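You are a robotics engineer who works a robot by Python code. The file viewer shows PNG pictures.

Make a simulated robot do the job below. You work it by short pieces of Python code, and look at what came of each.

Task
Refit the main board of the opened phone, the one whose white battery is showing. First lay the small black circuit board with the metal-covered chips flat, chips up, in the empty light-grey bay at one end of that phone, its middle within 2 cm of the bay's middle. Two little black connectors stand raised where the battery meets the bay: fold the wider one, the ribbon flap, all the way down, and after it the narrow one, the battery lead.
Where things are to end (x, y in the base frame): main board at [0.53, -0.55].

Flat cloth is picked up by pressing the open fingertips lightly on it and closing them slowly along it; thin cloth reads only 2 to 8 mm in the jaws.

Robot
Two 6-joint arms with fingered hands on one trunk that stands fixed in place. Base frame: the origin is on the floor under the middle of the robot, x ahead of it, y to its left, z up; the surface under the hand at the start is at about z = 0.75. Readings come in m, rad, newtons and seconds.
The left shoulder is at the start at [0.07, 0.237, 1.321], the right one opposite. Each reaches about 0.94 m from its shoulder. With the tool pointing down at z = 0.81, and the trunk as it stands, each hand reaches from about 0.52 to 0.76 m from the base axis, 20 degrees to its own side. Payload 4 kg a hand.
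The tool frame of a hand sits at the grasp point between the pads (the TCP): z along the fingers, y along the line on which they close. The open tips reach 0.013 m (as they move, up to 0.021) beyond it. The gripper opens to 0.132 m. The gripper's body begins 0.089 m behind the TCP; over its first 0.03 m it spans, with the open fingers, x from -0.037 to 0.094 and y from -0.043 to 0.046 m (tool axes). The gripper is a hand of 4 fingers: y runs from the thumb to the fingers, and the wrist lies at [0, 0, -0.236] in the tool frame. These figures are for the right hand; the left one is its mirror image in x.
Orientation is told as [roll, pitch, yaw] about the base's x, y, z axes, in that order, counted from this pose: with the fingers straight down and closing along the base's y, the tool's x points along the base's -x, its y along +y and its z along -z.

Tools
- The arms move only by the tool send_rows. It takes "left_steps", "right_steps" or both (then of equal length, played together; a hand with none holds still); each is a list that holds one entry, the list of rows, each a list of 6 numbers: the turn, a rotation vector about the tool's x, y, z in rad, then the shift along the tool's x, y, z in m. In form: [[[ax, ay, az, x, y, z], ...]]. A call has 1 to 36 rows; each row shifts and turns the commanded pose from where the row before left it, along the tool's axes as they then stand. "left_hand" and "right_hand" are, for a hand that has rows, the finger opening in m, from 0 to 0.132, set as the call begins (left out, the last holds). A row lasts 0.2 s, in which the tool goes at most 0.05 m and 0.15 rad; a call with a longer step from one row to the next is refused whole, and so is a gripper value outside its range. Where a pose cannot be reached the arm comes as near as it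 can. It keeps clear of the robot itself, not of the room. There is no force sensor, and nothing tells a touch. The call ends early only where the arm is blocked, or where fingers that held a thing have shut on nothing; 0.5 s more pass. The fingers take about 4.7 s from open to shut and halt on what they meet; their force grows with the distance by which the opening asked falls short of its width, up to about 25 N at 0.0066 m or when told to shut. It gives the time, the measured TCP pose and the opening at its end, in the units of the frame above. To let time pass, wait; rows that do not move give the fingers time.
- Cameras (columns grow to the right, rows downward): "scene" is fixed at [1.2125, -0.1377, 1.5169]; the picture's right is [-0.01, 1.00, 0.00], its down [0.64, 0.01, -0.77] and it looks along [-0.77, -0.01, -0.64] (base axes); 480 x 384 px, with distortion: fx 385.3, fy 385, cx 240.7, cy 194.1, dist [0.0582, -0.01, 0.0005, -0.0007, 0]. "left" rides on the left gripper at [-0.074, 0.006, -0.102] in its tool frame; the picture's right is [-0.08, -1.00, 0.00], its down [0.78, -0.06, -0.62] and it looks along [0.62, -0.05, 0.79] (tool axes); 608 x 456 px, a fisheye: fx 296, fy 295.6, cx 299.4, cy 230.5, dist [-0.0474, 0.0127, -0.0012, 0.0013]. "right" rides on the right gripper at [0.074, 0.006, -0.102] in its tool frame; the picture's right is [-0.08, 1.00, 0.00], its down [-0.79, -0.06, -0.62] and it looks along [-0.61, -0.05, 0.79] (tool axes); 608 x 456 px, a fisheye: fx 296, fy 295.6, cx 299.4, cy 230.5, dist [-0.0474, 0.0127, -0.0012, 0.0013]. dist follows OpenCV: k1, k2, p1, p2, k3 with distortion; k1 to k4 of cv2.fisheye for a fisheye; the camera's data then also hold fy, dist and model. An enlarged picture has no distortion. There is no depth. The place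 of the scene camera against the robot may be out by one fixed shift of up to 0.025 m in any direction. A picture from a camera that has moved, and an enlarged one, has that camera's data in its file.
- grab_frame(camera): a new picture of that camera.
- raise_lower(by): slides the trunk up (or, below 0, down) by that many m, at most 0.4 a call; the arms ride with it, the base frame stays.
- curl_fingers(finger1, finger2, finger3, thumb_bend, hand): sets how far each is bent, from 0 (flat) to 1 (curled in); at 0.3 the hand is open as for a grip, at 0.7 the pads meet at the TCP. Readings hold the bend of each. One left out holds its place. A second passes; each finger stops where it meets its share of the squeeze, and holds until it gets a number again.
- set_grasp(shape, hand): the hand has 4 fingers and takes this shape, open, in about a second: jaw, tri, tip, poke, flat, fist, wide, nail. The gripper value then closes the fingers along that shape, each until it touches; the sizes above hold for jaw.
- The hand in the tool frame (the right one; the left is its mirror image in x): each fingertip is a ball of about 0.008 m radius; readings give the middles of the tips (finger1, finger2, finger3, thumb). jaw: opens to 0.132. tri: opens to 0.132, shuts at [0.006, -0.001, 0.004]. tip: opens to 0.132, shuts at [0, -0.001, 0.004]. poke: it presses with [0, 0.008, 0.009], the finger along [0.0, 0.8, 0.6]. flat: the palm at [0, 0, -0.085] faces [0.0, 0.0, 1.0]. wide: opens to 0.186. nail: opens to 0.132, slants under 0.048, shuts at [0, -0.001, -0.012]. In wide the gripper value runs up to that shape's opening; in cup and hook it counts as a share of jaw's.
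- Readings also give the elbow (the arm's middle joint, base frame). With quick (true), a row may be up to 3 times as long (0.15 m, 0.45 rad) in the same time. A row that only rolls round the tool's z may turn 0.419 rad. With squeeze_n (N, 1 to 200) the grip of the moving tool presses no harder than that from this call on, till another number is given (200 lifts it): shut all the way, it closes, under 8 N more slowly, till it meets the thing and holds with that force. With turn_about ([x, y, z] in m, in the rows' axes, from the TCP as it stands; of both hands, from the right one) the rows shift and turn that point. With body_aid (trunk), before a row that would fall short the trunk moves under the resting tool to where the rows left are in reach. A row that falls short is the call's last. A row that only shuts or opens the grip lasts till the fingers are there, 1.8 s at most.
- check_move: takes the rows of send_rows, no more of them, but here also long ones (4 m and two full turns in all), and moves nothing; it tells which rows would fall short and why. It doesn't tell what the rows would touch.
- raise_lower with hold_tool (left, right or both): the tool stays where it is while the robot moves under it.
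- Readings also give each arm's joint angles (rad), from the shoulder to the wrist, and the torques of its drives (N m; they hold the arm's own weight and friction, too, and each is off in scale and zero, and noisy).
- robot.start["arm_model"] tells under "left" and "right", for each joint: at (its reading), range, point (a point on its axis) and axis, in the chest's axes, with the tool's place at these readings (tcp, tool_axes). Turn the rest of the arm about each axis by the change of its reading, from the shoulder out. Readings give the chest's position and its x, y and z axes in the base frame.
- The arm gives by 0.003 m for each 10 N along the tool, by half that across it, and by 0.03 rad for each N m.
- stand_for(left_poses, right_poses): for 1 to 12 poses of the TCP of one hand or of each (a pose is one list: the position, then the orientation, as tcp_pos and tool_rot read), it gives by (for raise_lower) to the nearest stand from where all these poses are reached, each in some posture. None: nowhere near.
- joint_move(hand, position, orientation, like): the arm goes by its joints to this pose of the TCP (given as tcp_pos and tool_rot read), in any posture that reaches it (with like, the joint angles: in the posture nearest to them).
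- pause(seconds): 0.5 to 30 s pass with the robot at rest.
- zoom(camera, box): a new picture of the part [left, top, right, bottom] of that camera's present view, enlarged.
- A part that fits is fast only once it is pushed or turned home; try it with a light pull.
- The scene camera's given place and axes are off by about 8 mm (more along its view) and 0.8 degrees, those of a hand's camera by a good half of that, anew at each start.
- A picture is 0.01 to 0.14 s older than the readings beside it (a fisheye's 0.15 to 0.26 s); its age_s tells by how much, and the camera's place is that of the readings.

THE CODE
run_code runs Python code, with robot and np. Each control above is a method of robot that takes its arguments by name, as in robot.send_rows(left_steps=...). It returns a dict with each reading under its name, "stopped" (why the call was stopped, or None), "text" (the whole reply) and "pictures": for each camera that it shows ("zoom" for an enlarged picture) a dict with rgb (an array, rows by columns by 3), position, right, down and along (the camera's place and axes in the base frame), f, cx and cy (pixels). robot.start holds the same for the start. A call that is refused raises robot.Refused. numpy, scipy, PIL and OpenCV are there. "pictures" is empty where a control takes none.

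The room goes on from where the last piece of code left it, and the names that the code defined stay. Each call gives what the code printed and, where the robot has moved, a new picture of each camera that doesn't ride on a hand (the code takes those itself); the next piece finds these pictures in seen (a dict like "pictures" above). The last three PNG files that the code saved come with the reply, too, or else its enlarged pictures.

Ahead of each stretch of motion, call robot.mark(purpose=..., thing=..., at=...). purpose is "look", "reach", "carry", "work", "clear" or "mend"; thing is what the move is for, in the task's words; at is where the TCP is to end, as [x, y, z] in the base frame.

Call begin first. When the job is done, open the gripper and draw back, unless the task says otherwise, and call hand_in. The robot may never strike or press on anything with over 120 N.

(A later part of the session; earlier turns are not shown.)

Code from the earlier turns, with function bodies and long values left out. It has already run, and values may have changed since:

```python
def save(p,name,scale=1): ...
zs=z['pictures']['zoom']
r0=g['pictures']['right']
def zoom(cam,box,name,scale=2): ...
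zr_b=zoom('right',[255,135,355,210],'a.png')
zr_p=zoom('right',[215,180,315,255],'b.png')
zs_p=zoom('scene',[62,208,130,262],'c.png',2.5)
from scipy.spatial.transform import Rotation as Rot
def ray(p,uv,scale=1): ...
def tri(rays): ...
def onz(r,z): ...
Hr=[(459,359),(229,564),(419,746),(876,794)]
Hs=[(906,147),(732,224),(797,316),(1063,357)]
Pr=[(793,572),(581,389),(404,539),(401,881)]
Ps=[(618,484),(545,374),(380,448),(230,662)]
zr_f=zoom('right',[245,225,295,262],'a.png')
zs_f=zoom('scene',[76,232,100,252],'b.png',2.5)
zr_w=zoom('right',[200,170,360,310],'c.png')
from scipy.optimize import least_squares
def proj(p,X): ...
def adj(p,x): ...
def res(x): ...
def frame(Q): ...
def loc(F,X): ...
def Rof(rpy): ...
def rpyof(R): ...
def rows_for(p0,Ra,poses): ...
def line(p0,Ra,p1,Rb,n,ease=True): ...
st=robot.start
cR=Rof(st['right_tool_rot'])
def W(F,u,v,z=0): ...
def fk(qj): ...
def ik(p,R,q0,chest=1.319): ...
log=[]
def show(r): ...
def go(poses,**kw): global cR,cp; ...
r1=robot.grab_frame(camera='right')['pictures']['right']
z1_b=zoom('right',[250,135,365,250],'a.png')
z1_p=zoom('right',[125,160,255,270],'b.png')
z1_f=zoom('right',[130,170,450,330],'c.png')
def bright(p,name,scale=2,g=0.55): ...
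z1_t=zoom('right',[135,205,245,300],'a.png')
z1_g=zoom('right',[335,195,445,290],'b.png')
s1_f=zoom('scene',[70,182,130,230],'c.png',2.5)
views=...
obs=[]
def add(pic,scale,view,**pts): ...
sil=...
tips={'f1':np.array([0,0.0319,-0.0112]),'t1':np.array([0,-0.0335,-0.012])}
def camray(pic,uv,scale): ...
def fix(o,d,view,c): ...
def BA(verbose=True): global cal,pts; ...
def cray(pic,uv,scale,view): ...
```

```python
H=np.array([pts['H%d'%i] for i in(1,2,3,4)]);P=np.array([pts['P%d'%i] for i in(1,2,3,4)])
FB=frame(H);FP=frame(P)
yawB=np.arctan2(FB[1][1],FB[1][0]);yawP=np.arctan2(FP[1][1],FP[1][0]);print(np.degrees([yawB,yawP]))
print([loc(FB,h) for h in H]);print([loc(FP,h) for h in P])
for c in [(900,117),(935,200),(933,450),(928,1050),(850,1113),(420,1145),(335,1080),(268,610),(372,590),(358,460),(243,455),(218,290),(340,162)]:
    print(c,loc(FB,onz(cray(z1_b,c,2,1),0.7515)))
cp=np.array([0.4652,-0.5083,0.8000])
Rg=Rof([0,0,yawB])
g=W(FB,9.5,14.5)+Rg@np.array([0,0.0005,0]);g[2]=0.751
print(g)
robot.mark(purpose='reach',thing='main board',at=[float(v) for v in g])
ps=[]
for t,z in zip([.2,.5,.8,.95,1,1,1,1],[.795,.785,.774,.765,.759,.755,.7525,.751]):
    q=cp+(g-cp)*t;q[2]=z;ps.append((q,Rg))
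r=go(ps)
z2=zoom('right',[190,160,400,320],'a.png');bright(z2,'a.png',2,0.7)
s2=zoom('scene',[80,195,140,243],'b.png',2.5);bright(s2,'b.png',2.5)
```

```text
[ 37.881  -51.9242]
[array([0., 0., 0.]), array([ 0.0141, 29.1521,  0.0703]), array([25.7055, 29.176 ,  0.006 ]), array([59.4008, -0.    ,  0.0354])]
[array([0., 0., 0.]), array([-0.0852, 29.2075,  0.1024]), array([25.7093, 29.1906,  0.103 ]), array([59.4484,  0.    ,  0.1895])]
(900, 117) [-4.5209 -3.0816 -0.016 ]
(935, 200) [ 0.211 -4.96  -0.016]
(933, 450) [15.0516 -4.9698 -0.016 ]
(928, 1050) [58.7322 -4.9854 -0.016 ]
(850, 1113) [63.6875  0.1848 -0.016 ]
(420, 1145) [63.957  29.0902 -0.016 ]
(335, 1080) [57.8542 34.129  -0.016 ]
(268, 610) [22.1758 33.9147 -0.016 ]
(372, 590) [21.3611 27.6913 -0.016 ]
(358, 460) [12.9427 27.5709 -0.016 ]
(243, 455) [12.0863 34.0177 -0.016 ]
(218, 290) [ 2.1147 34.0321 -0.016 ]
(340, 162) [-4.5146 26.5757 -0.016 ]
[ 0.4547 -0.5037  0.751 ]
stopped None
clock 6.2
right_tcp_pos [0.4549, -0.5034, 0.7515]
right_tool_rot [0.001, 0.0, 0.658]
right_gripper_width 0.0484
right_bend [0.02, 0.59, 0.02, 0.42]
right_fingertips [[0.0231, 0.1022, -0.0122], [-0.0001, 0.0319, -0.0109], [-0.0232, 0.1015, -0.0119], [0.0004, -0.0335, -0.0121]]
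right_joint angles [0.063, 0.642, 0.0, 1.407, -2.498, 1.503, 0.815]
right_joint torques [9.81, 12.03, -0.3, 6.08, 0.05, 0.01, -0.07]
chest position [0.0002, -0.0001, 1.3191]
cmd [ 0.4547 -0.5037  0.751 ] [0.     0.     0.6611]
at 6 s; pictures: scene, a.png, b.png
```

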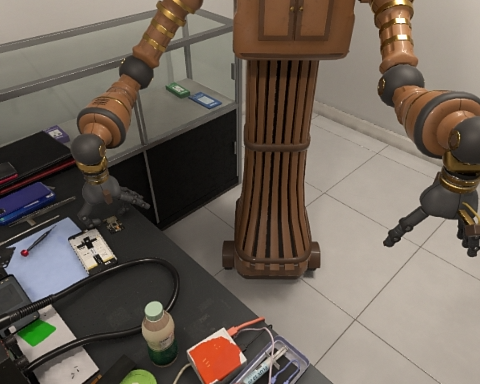

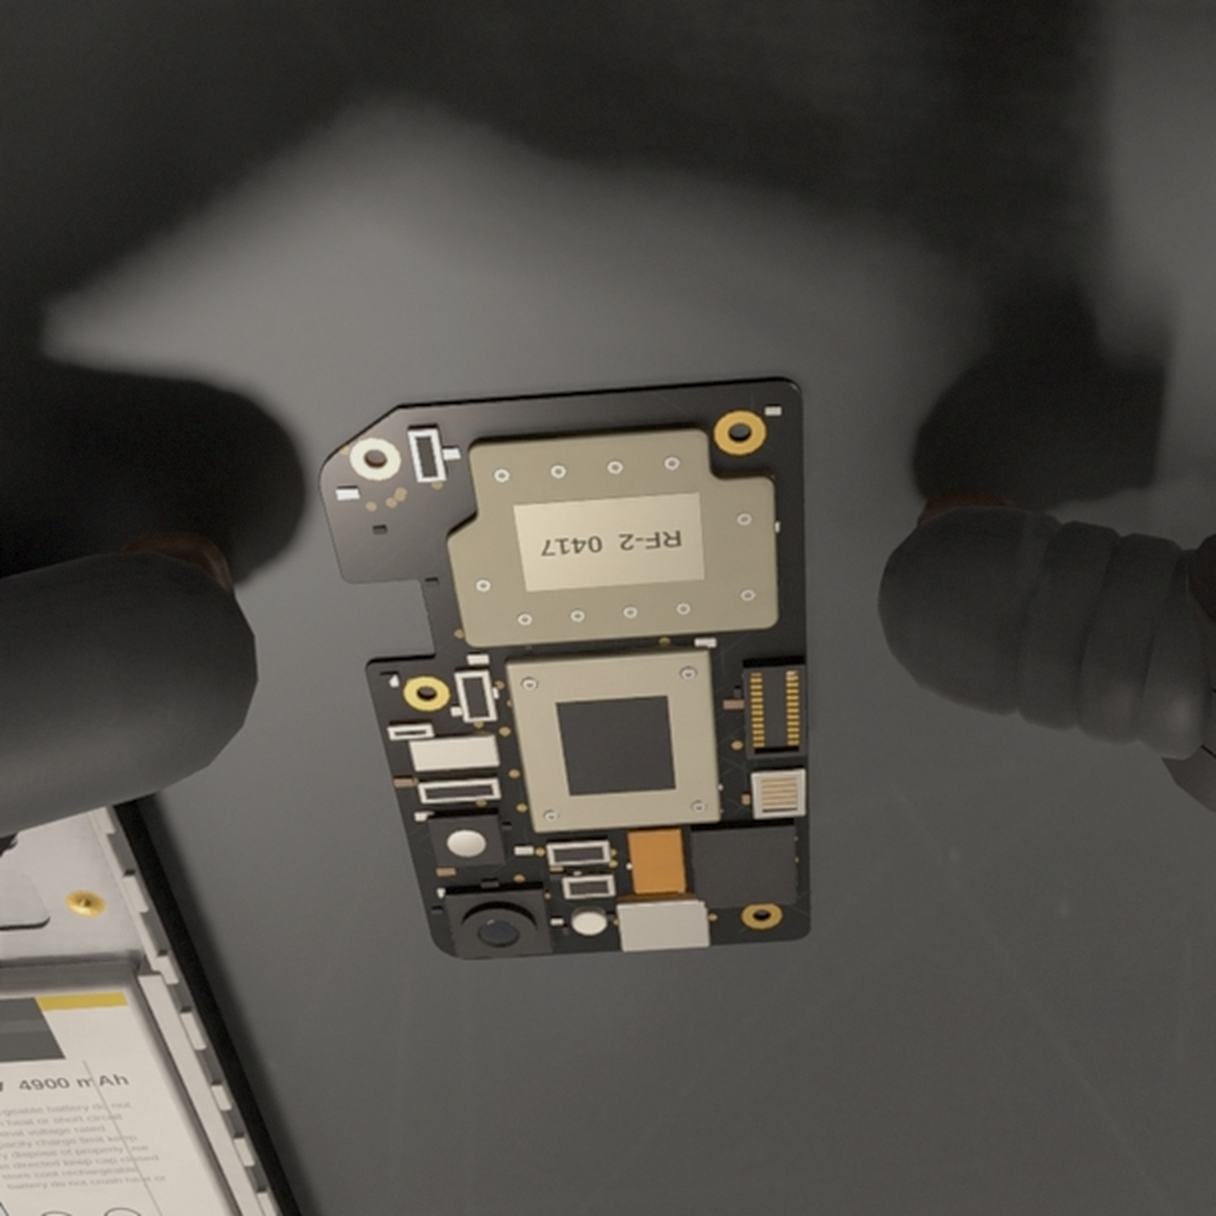

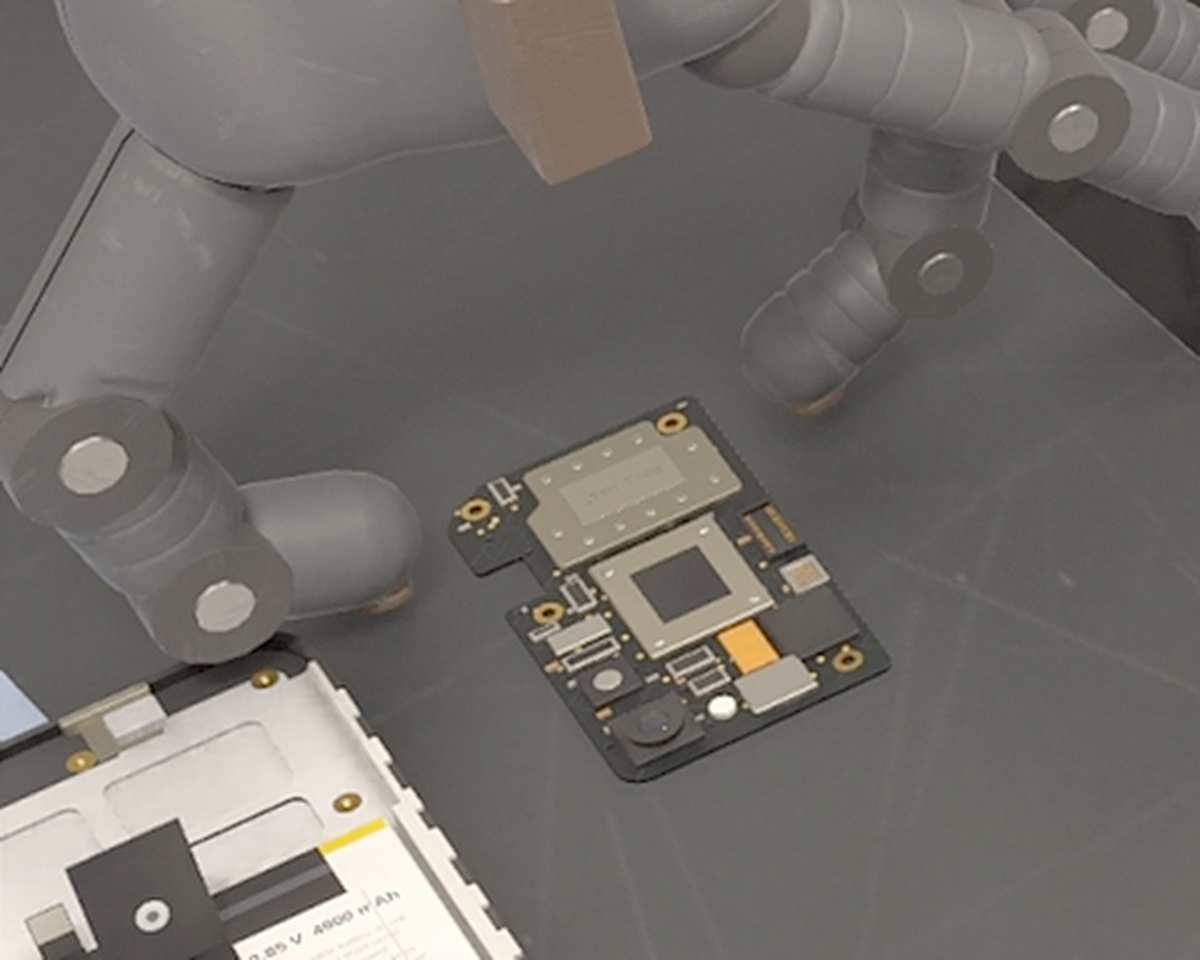

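```python
def newview(k): views[k]=(np.array(log[-1]['right_tcp_pos']),Rof(log[-1]['right_tool_rot']))
newview(2)
add(z2,2,2,H1=(740,432),H2=(375,458),H3=(426,693),H4=(762,915),S1=(688,673),S2=(529,684),S3=(551,816),S4=(698,806),P1=(86,903))
sil+=[(s2,2.5,'S',2,'f1',[(742,355),(750,322),(752,388),(775,403)]),(s2,2.5,'S',2,'t1',[(423,535),(410,497),(380,475),(415,570)])]
BA()
def tool(X,k):
    p,R=views[k];e=cal['v'].get(k,np.zeros(6));return R.T@Rot.from_rotvec(-e[3:]).apply(X-p-e[:3])*1000
for n in('H1','H2','H3','H4'):print(n,tool(pts[n],2))
a=zoom('scene',[92,217,108,230],'a.png',2);bright(a,'a.png',2)
b=zoom('scene',[111,207,127,220],'b.png',2);bright(b,'b.png',2)
```

```text
cost 98.70582354212041 264
{'h': array([ 0.0065,  0.0019, -0.002 , -0.004 , -0.0012, -0.0055]), 's': array([ 0.0184,  0.0029, -0.002 , -0.0005, -0.0128,  0.0008]), 'rad': array([0.0082, 0.0089]), 'v': {0: array([ 0.003 ,  0.0001, -0.0007,  0.0007, -0.0004,  0.0005]), 1: array([ 0.0022, -0.0019, -0.    ,  0.0003,  0.0001,  0.0002]), 2: array([ 0.0028, -0.0023,  0.0003, -0.0004,  0.    , -0.    ])}, 't': {'f1': array([-0.0005, -0.0024,  0.0007]), 't1': array([-0.0002, -0.0019, -0.0003])}}
sd h [0.0007 0.0014 0.0006 0.0033 0.0038 0.0045]
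C1 [ 0.5711 -0.5071  0.7593] [0.0017 0.0016 0.0006]
C2 [ 0.5664 -0.5011  0.7592] [0.0017 0.0016 0.0006]
E1 [ 0.6038 -0.4591  0.7596] [0.0018 0.0017 0.0008]
E2 [ 0.6155 -0.4562  0.7597] [0.0019 0.0017 0.0008]
E3 [ 0.6359 -0.4823  0.7598] [0.0019 0.0018 0.0008]
E4 [ 0.6389 -0.5041  0.76  ] [0.0019 0.0017 0.0008]
E5 [ 0.6166 -0.4853  0.76  ] [0.0019 0.0017 0.0008]
H1 [ 0.4432 -0.502   0.7512] [0.0016 0.0015 0.0006]
H2 [ 0.4611 -0.5249  0.7514] [0.0016 0.0015 0.0006]
H3 [ 0.4813 -0.5092  0.7515] [0.0016 0.0015 0.0005]
H4 [ 0.4898 -0.4656  0.7515] [0.0016 0.0015 0.0006]
P1 [ 0.5206 -0.5248  0.7553] [0.0017 0.0015 0.0006]
P2 [ 0.4977 -0.5427  0.7553] [0.0016 0.0015 0.0006]
P3 [ 0.5136 -0.5628  0.7555] [0.0017 0.0015 0.0006]
P4 [ 0.5572 -0.5713  0.756 ] [0.0017 0.0016 0.0007]
S1 [ 0.4657 -0.4915  0.7525] [0.0016 0.0015 0.0006]
S2 [ 0.4745 -0.5025  0.7524] [0.0016 0.0015 0.0006]
S3 [ 0.4877 -0.4921  0.7528] [0.0016 0.0015 0.0006]
S4 [ 0.4792 -0.481   0.7525] [0.0016 0.0015 0.0006]
T1 [ 0.4824 -0.6476  0.7526] [0.0082 0.0091 0.0144]
T2 [ 0.4435 -0.6539  0.7517] [0.0029 0.0049 0.0071]
H1 [ 9.1964 11.7183  0.6643]
H2 [  9.0382 -17.3369   0.4205]
H3 [-16.5334 -17.2187   0.3023]
H4 [-49.9131  12.0316   0.2846]
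at 6 s; pictures: a.png, b.png
```

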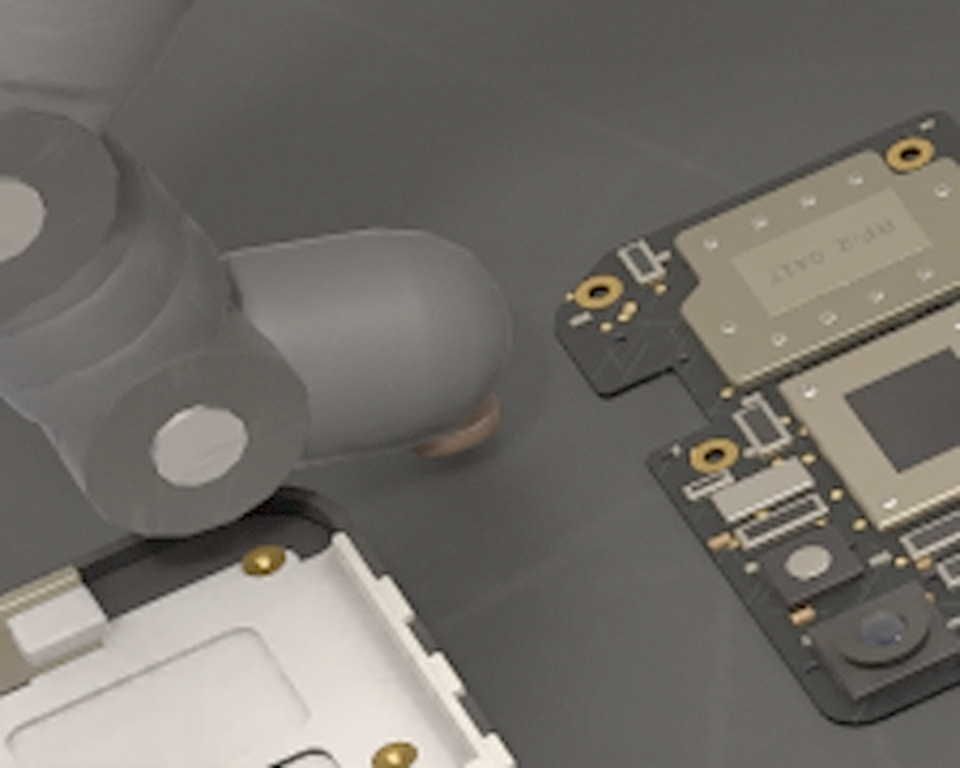

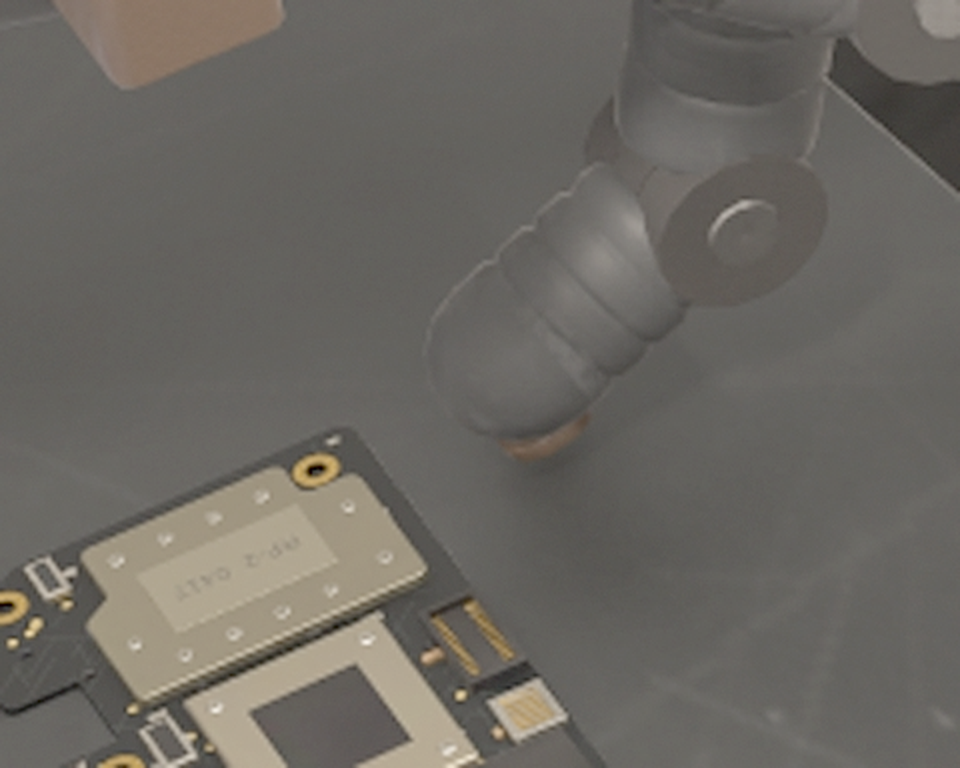

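```python
import scipy.optimize as so
def least_squares(f,x0,**kw):
    if kw.get('loss'):
        s=so.least_squares(f,x0,method='lm')
        return so.least_squares(f,s.x,**kw)
    return so.least_squares(f,x0,**kw)
BA()
for n in('H1','H2','H3','H4'):print(n,tool(pts[n],2))
# nail front/lowest points on the plane tool x=0
def on_toolx(r,k,x=0):
    p,R=views[k];o,d=r;n=R[:,0];return o+d*((p+n*x-o)@n)/(d@n)
for pic,uv in[(a,(497,420)),(a,(485,440)),(a,(440,455)),(b,(505,450)),(b,(525,460)),(b,(585,430))]:
    print(uv,tool(on_toolx(cray(pic,uv,2,'S'),2),2),tool(on_toolx(cray(pic,uv,2,'S'),2,-0.004),2))
```

```text
cost 20.546584294047243 264
{'h': array([ 0.007 ,  0.0039, -0.0033, -0.0121,  0.0041, -0.0046]), 's': array([ 0.0207,  0.0067,  0.0059,  0.0047, -0.0123,  0.0015]), 'rad': array([0.0079, 0.0093]), 'v': {0: array([-0.    ,  0.0001, -0.0002, -0.0001,  0.0003,  0.0002]), 1: array([-0.0001,  0.    ,  0.0001,  0.0005, -0.0001, -0.0001]), 2: array([ 0.0001, -0.0001,  0.0001, -0.0003, -0.    , -0.0001])}, 't': {'f1': array([-0.0001, -0.0001,  0.0004]), 't1': array([ 0.0001,  0.    , -0.0003])}}
sd h [0.0005 0.0005 0.0005 0.0025 0.0025 0.004 ]
C1 [ 0.567  -0.5034  0.7584] [0.0006 0.0006 0.0006]
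C2 [ 0.5623 -0.4973  0.7584] [0.0006 0.0006 0.0005]
E1 [ 0.5998 -0.4551  0.7588] [0.0008 0.0007 0.0007]
E2 [ 0.6116 -0.4522  0.7588] [0.0009 0.0008 0.0007]
E3 [ 0.632  -0.4784  0.7586] [0.0009 0.0008 0.0007]
E4 [ 0.635  -0.5005  0.7586] [0.0009 0.0008 0.0007]
E5 [ 0.6127 -0.4815  0.7589] [0.0008 0.0008 0.0007]
H1 [ 0.4385 -0.498   0.7511] [0.0004 0.0004 0.0005]
H2 [ 0.4565 -0.5211  0.751 ] [0.0004 0.0004 0.0005]
H3 [ 0.4768 -0.5053  0.7511] [0.0004 0.0004 0.0005]
H4 [ 0.4853 -0.4615  0.7513] [0.0004 0.0005 0.0005]
P1 [ 0.5163 -0.521   0.7546] [0.0005 0.0005 0.0005]
P2 [ 0.4933 -0.539   0.7546] [0.0005 0.0004 0.0005]
P3 [ 0.5092 -0.5593  0.7546] [0.0005 0.0005 0.0005]
P4 [ 0.553  -0.5678  0.7547] [0.0006 0.0006 0.0006]
S1 [ 0.4609 -0.4875  0.7525] [0.0004 0.0004 0.0006]
S2 [ 0.4698 -0.4986  0.7522] [0.0005 0.0004 0.0006]
S3 [ 0.4831 -0.4882  0.7527] [0.0005 0.0004 0.0006]
S4 [ 0.4745 -0.477   0.7525] [0.0004 0.0004 0.0006]
T1 [ 0.4781 -0.6452  0.7505] [0.0075 0.0084 0.0138]
T2 [ 0.4408 -0.656   0.7431] [0.0023 0.0044 0.0067]
H1 [ 9.6793 14.5174  0.5275]
H2 [  9.5368 -14.7547   0.5682]
H3 [-16.1648 -14.6485   0.4653]
H4 [-49.7322  14.7619   0.2682]
(497, 420) [ -0.0124 -28.0934   1.1105] [ -4.0119 -28.8157  -2.5532]
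(485, 440) [ -0.0129 -29.5726   2.7058] [ -4.0123 -30.2879  -0.9654]
(440, 455) [ -0.0133 -33.5417   2.1633] [ -4.0127 -34.2381  -1.5053]
(505, 450) [-0.0051 28.6298 -1.0057] [-4.0046 27.6385 -4.6594]
(525, 460) [-0.0053 30.1006  1.0923] [-4.0047 29.1024 -2.5713]
(585, 430) [-0.0045 35.9444  0.7159] [-4.004  34.9184 -2.9459]
at 6 s; pictures: none, as the robot has not moved
```

```python
r=go(line(cp,cR,cp+[0,0,-0.0033],cR,3))
z3=zoom('right',[190,160,400,320],'a.png');bright(z3,'a.png',2,0.7)
s3=zoom('scene',[90,205,130,237],'b.png',2.5);bright(s3,'b.png',2.5)
```

```text
stopped None
clock 7.1
right_tcp_pos [0.4542, -0.504, 0.7476]
right_tool_rot [0.001, 0.0, 0.658]
right_gripper_width 0.0484
right_bend [0.02, 0.59, 0.02, 0.42]
right_fingertips [[0.0231, 0.1022, -0.0122], [-0.0001, 0.0319, -0.0109], [-0.0232, 0.1015, -0.0119], [0.0004, -0.0335, -0.0121]]
right_joint angles [0.065, 0.639, 0.0, 1.398, -2.501, 1.496, 0.81]
right_joint torques [9.18, 12.09, 0.01, 5.94, 0.05, -0.04, -0.01]
chest position [0.0001, -0.0, 1.3191]
cmd [ 0.4547 -0.5037  0.7477] [0.     0.     0.6611]
at 7 s; pictures: scene, a.png, b.png
```

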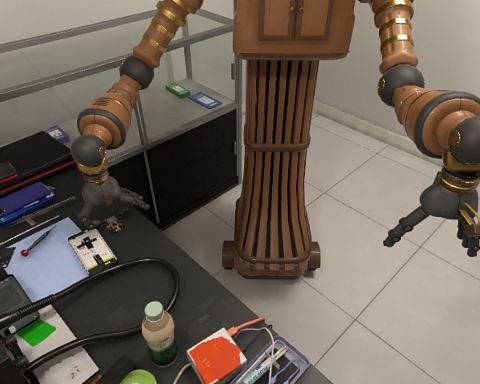

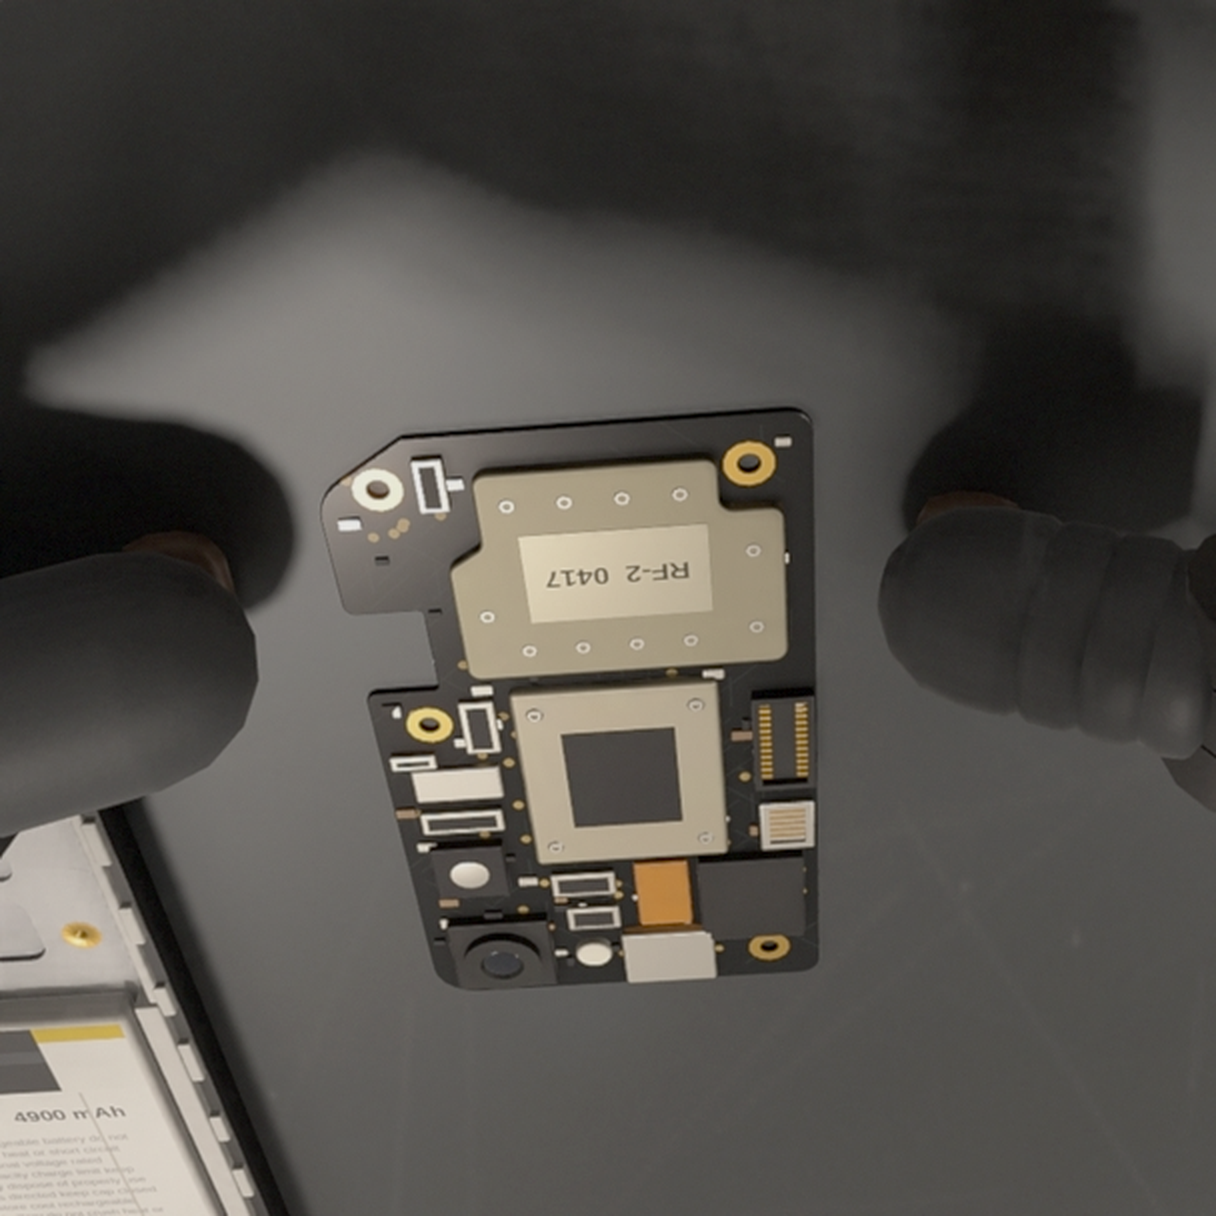

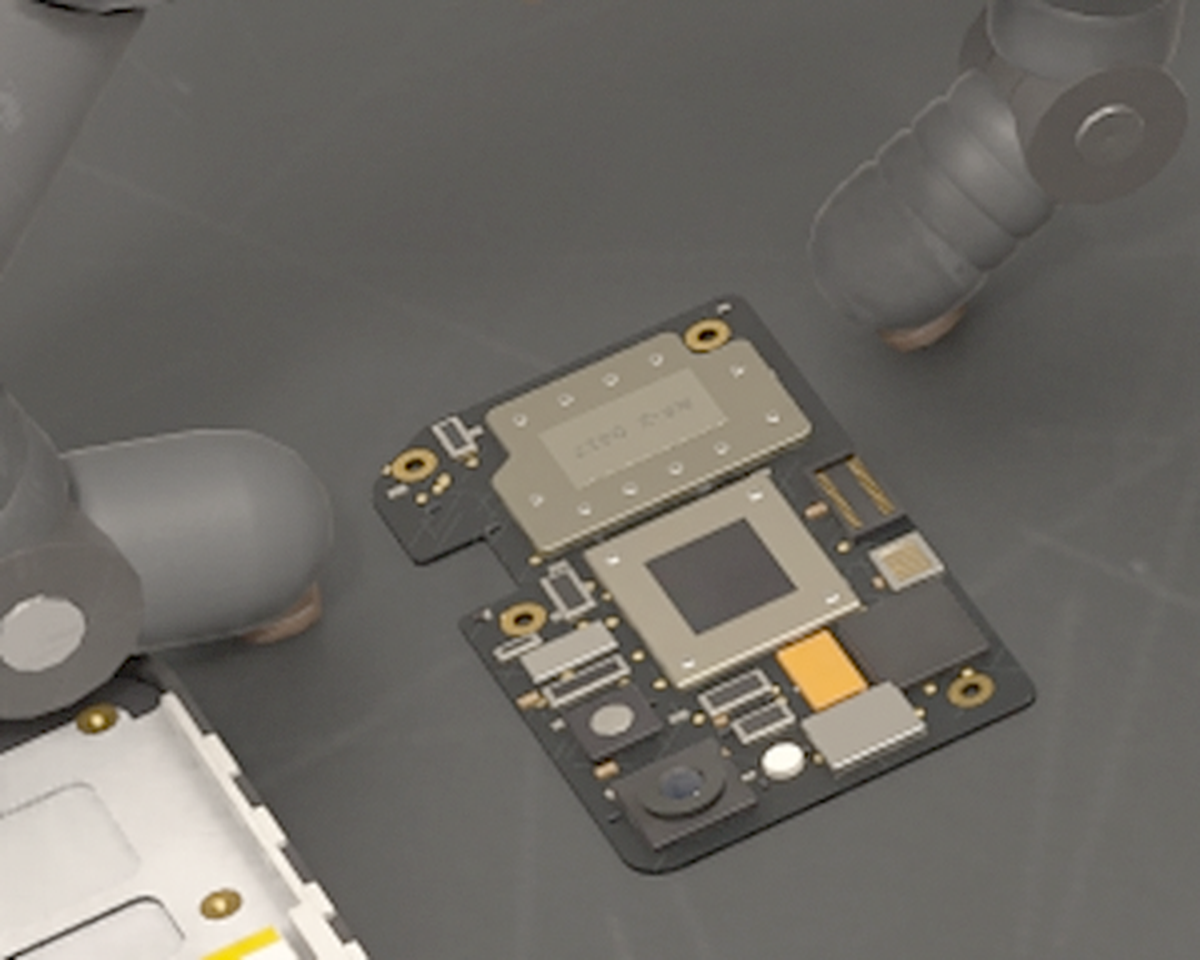

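```python
newview(3)
add(z3,2,3,H1=(749,463),H2=(377,489),H3=(429,724),H4=(769,946),S1=(696,705),S2=(534,716),S3=(556,847),S4=(705,837),P1=(81,934))
r=go(line(cp,cR,cp+[0,0,-0.0013],cR,2))
z4=zoom('right',[190,160,400,320],'a.png');bright(z4,'a.png',2,0.7)
```

```text
stopped None
clock 7.5
right_tcp_pos [0.455, -0.5039, 0.7472]
right_tool_rot [-0.001, 0.0, 0.658]
right_gripper_width 0.0488
right_bend [0.02, 0.59, 0.02, 0.42]
right_fingertips [[0.0231, 0.1022, -0.0122], [-0.0001, 0.0319, -0.0109], [-0.0232, 0.1015, -0.0119], [0.0004, -0.0335, -0.0121]]
right_joint angles [0.065, 0.637, 0.0, 1.395, -2.503, 1.494, 0.808]
right_joint torques [9.57, 11.43, 0.05, 5.18, 0.05, -0.14, -0.11]
chest position [-0.0001, 0.0003, 1.3192]
cmd [ 0.4547 -0.5037  0.7464] [0.     0.     0.6611]
at 8 s; pictures: scene, a.png
```

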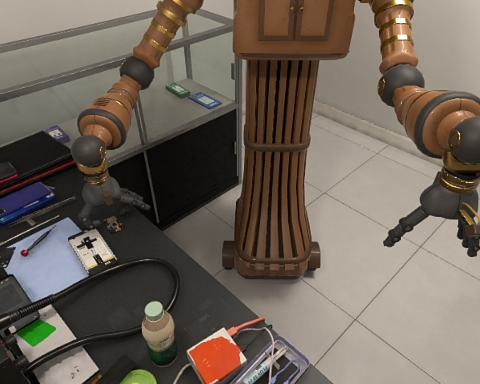

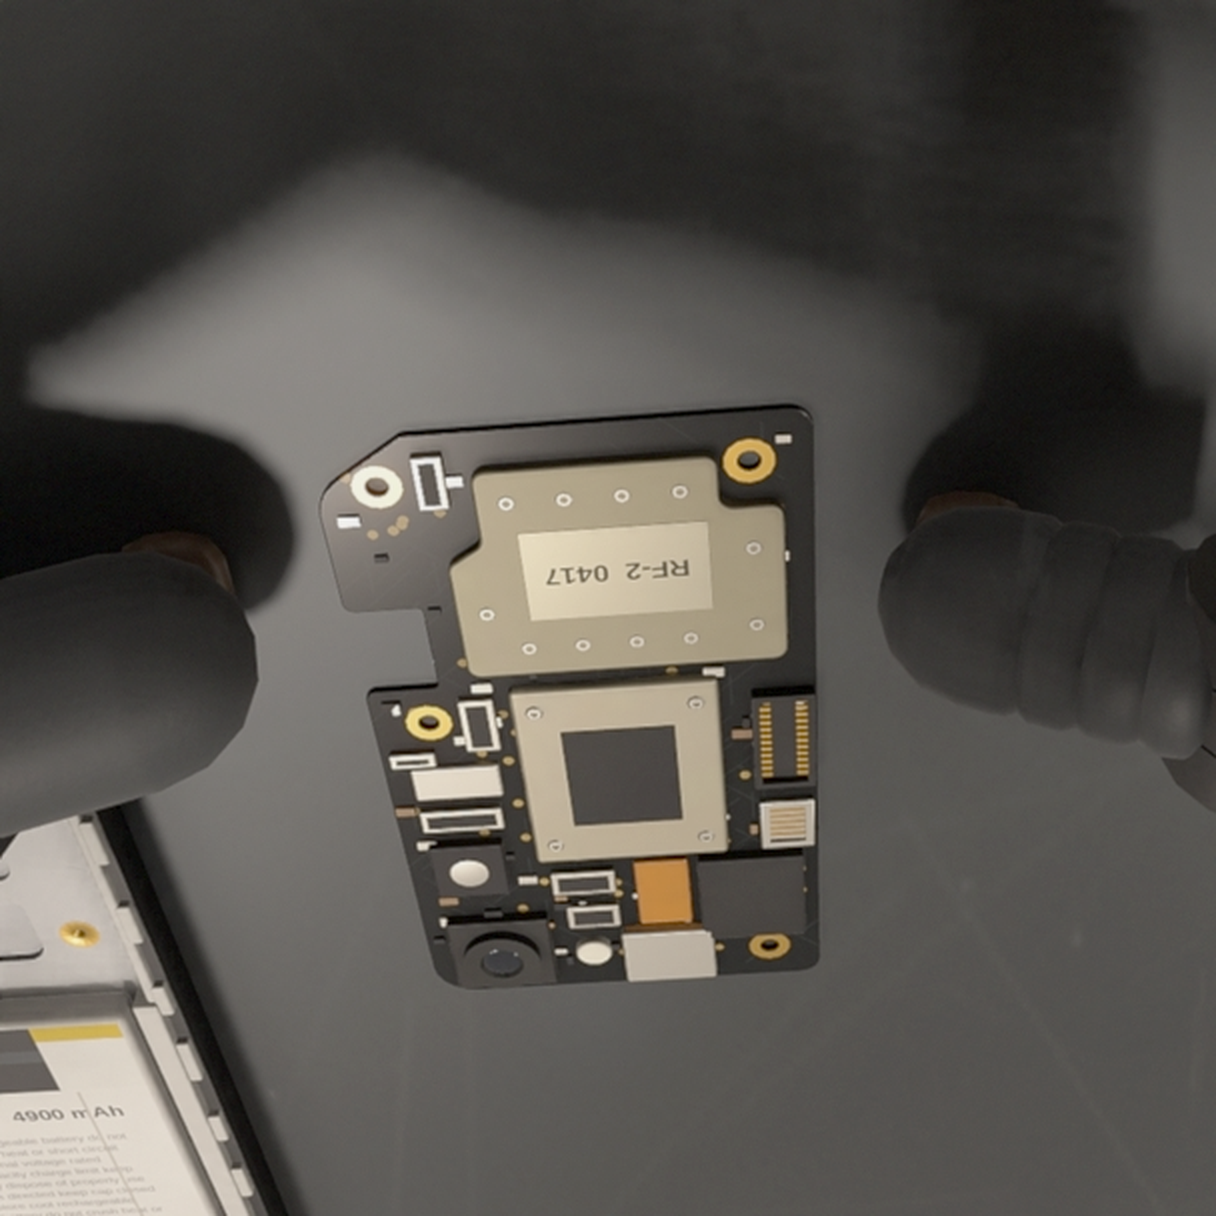

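```python
r=go([(cp,cR)],right_hand=0.0,squeeze_n=5)
z5=zoom('right',[190,160,400,320],'a.png');bright(z5,'a.png',2,0.7)
s5=zoom('scene',[90,205,130,237],'b.png',2.5);bright(s5,'b.png',2.5)
```

```text
stopped None
clock 9.0
right_tcp_pos [0.4551, -0.5038, 0.7474]
right_tool_rot [-0.001, 0.0, 0.658]
right_gripper_width 0.0307
right_bend [0.08, 0.66, 0.08, 0.46]
right_fingertips [[0.023, 0.0963, -0.007], [-0.0003, 0.0209, -0.0117], [-0.0238, 0.0961, -0.0071], [0.0004, -0.0272, -0.0124]]
right_joint angles [0.065, 0.637, 0.0, 1.396, -2.503, 1.494, 0.808]
right_joint torques [8.62, 11.52, 0.02, 4.98, 0.09, 0.12, -0.06]
chest position [0.0, 0.0003, 1.3191]
cmd [ 0.4547 -0.5037  0.7464] [0.     0.     0.6611]
at 9 s; pictures: scene, a.png, b.png
```

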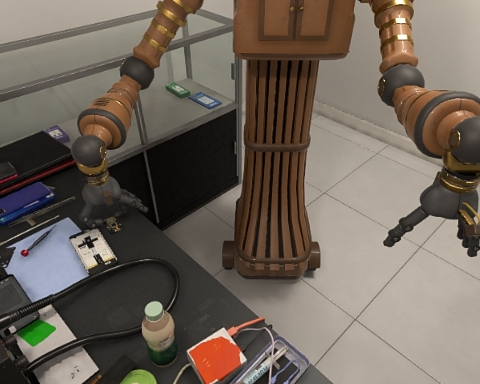

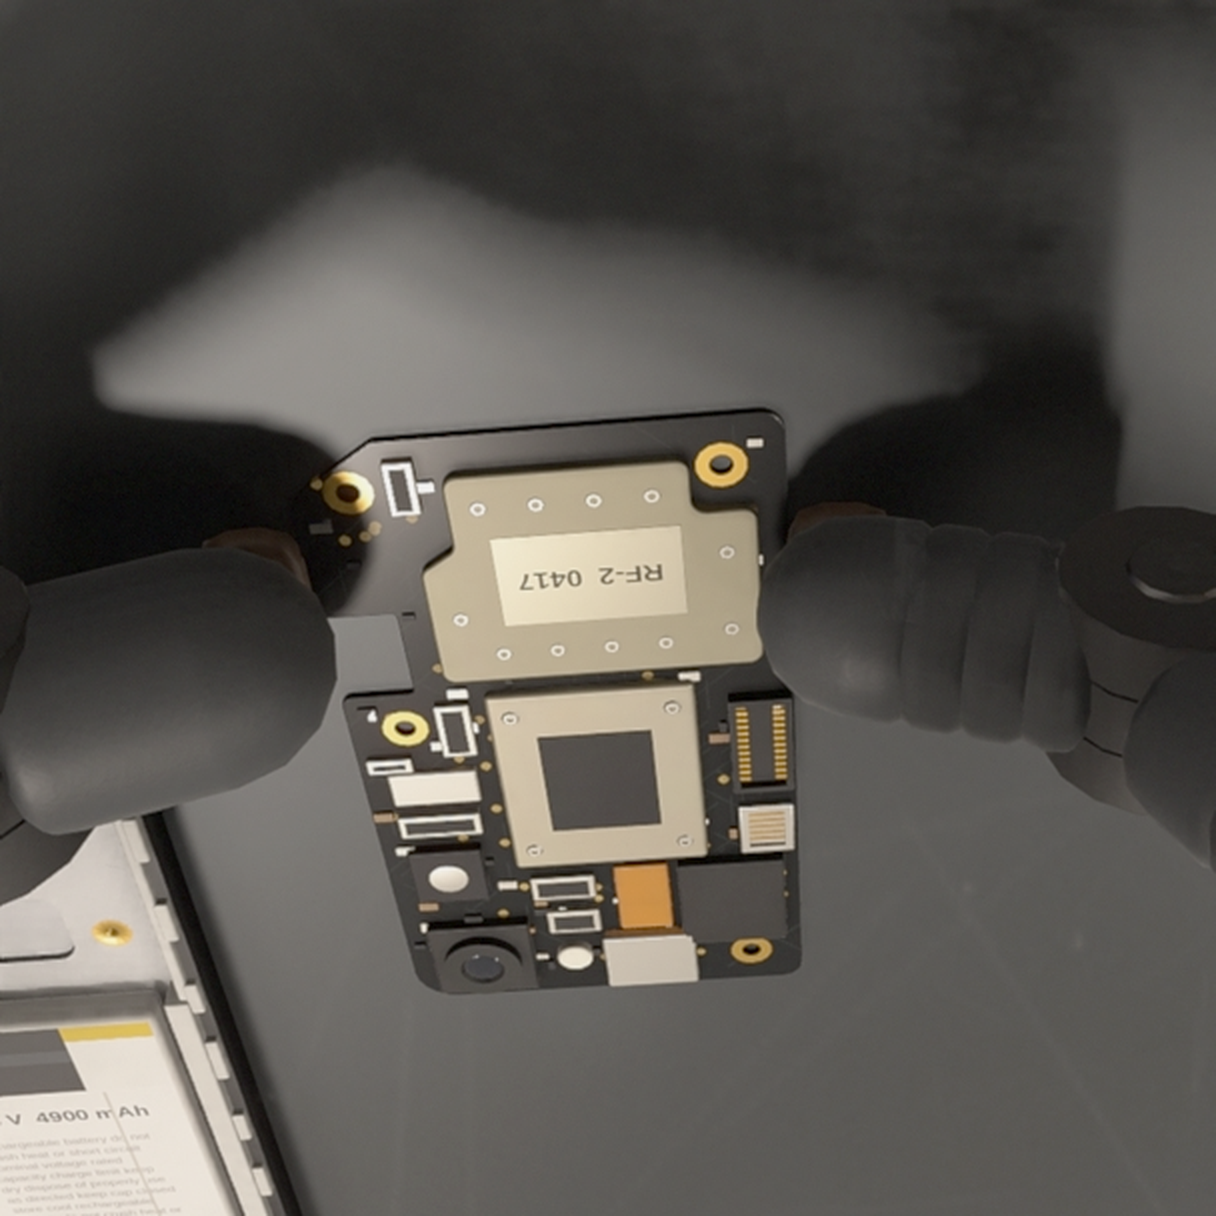

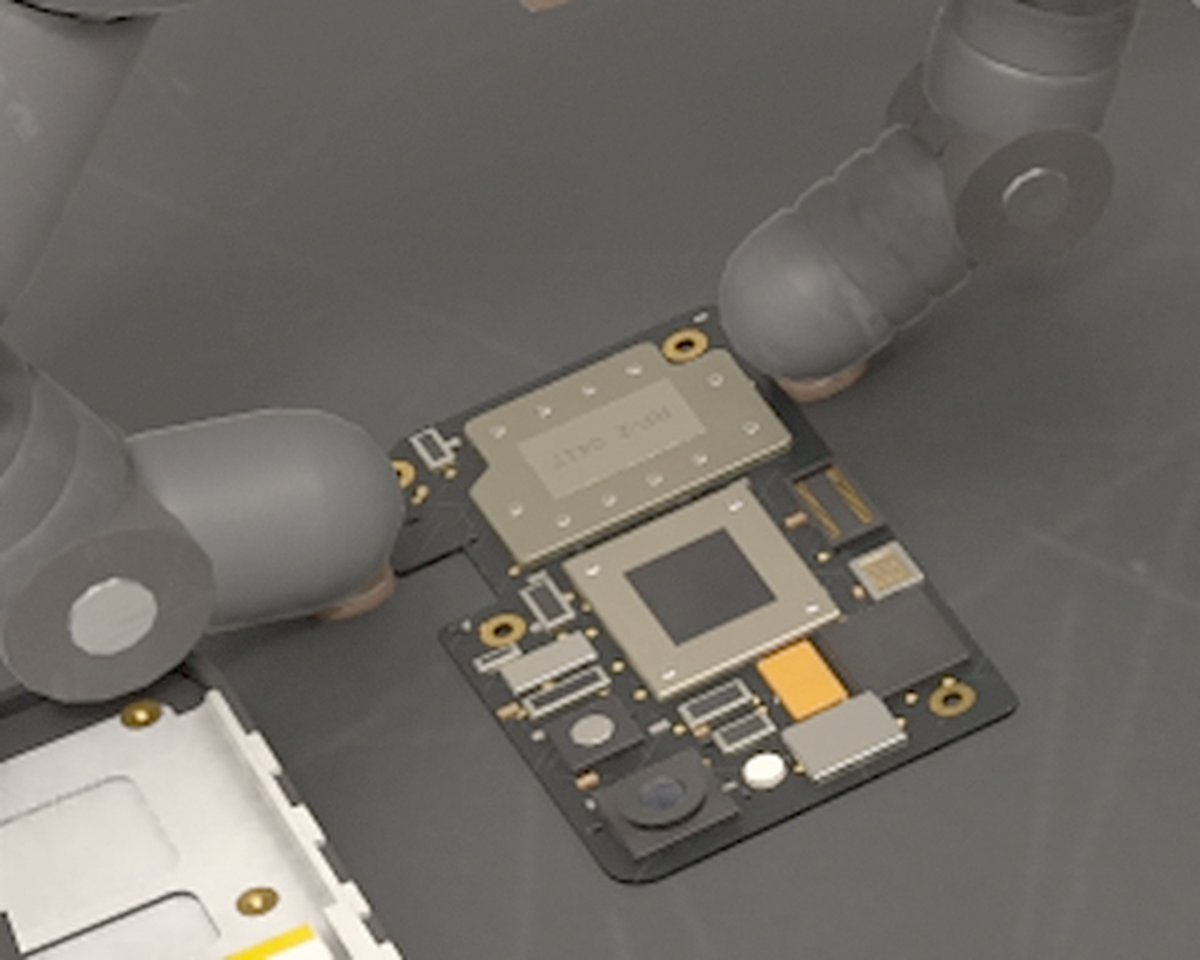

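```python
robot.mark(purpose='carry',thing='main board',at=[0.511,-0.536,0.755])
r=go([(cp+[0,0,z],cR) for z in(0.003,0.009,0.017,0.024)])
z6=zoom('right',[190,160,400,320],'a.png');bright(z6,'a.png',2,0.7)
s6=zoom('scene',[62,200,137,260],'b.png',2.5);bright(s6,'b.png',2.5)
```

```text
stopped None
clock 10.5
right_tcp_pos [0.4546, -0.5031, 0.7702]
right_tool_rot [0.001, 0.0, 0.658]
right_gripper_width 0.0307
right_bend [0.22, 0.66, 0.22, 0.46]
right_fingertips [[0.0239, 0.0822, 0.002], [-0.0003, 0.0209, -0.0117], [-0.0226, 0.0836, 0.0011], [0.0004, -0.0272, -0.0124]]
right_joint angles [0.052, 0.675, 0.0, 1.461, -2.466, 1.538, 0.845]
right_joint torques [9.66, 12.36, -0.14, 5.94, 0.07, 0.16, -0.04]
chest position [0.0001, -0.0, 1.3191]
cmd [ 0.4547 -0.5037  0.7704] [0.     0.     0.6611]
at 10 s; pictures: scene, a.png, b.png
```

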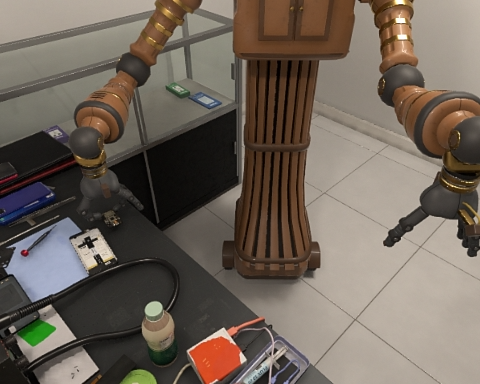

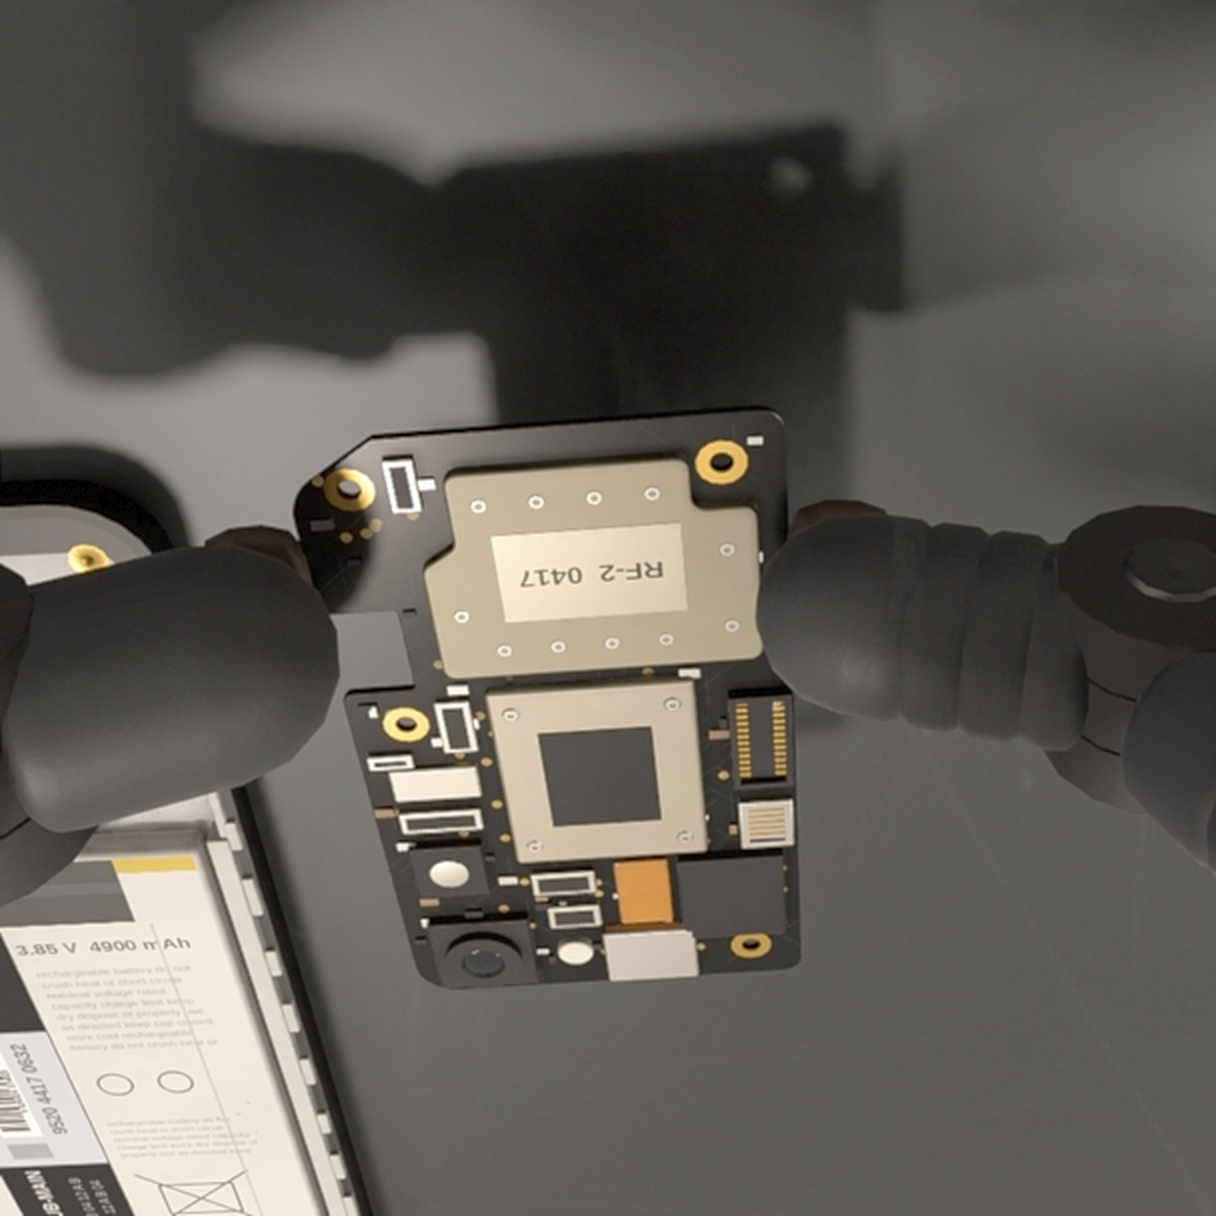

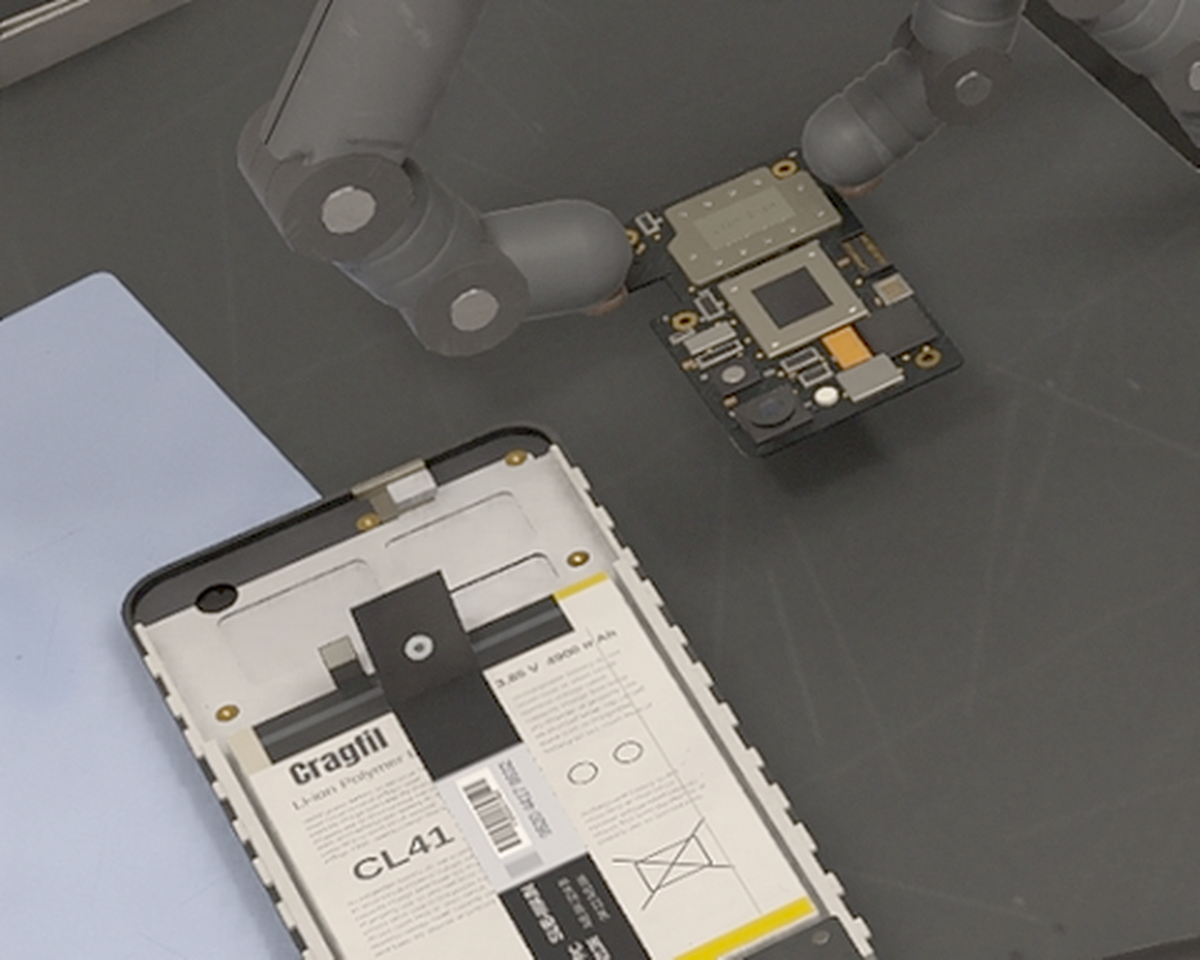

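```python
g=robot.grab_frame(camera='right');print(g['text']);r6=g['pictures']['right'];bright(r6,'a.png',2,0.7)
s6w=zoom('scene',[62,165,172,253],'b.png',2.5);bright(s6w,'b.png',2.5)
print(log[-1]['text'])
print(robot.check_move(right_steps=[[[0,0,0,0,0,0]]])['text'])
```

```text
taken
clock: 10.5
left_tcp_pos: [0.6982, 0.2367, 0.939]
left_tool_rot: [-0.001, -0.001, 0.002]
left_gripper_width: 0.1317
left_shape: jaw
left_bend: [0.3, 0.3, 0.3, 0.3]
left_fingertips: [[-0.0235, 0.0744, 0.0047], [-0.0003, 0.0739, 0.0049], [0.0228, 0.0739, 0.0047], [0.0003, -0.0758, 0.0042]]
left_joint angles: [0.859, 0.0, 0.0, 0.997, 0.0, -1.855, 1.571]
left_joint torques: [22.33, -0.21, -0.24, 9.59, 0.0, -0.08, -0.02]
left_elbow: [0.3596, 0.235, 1.1092]
right_tcp_pos: [0.4546, -0.5031, 0.7702]
right_tool_rot: [0.001, 0.0, 0.658]
right_gripper_width: 0.0307
right_shape: nail
right_bend: [0.22, 0.66, 0.22, 0.46]
right_fingertips: [[0.0239, 0.0822, 0.002], [-0.0003, 0.0209, -0.0117], [-0.0226, 0.0836, 0.0011], [0.0004, -0.0272, -0.0124]]
right_joint angles: [0.052, 0.675, 0.0, 1.461, -2.466, 1.538, 0.845]
right_joint torques: [9.66, 12.36, -0.14, 5.94, 0.07, 0.16, -0.04]
right_elbow: [0.1154, -0.4607, 1.0433]
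right joints allow a turn about the tool's z of: [2.094, -3.84]
trunk travel left (down, up): [-0.803, 0.137]
chest position: [0.0001, -0.0, 1.3191]
chest axes: [[1.0, 0.0001, -0.0002], [-0.0001, 1.0, 0.0001], [0.0002, -0.0001, 1.0]]
every row is in reach
right fingertips at the last pose, as now bent (base frame): [[0.386, -0.453, 0.769], [0.441, -0.486, 0.782], [0.422, -0.423, 0.77], [0.472, -0.524, 0.783]]
at 10 s; pictures: scene, a.png, b.png
```

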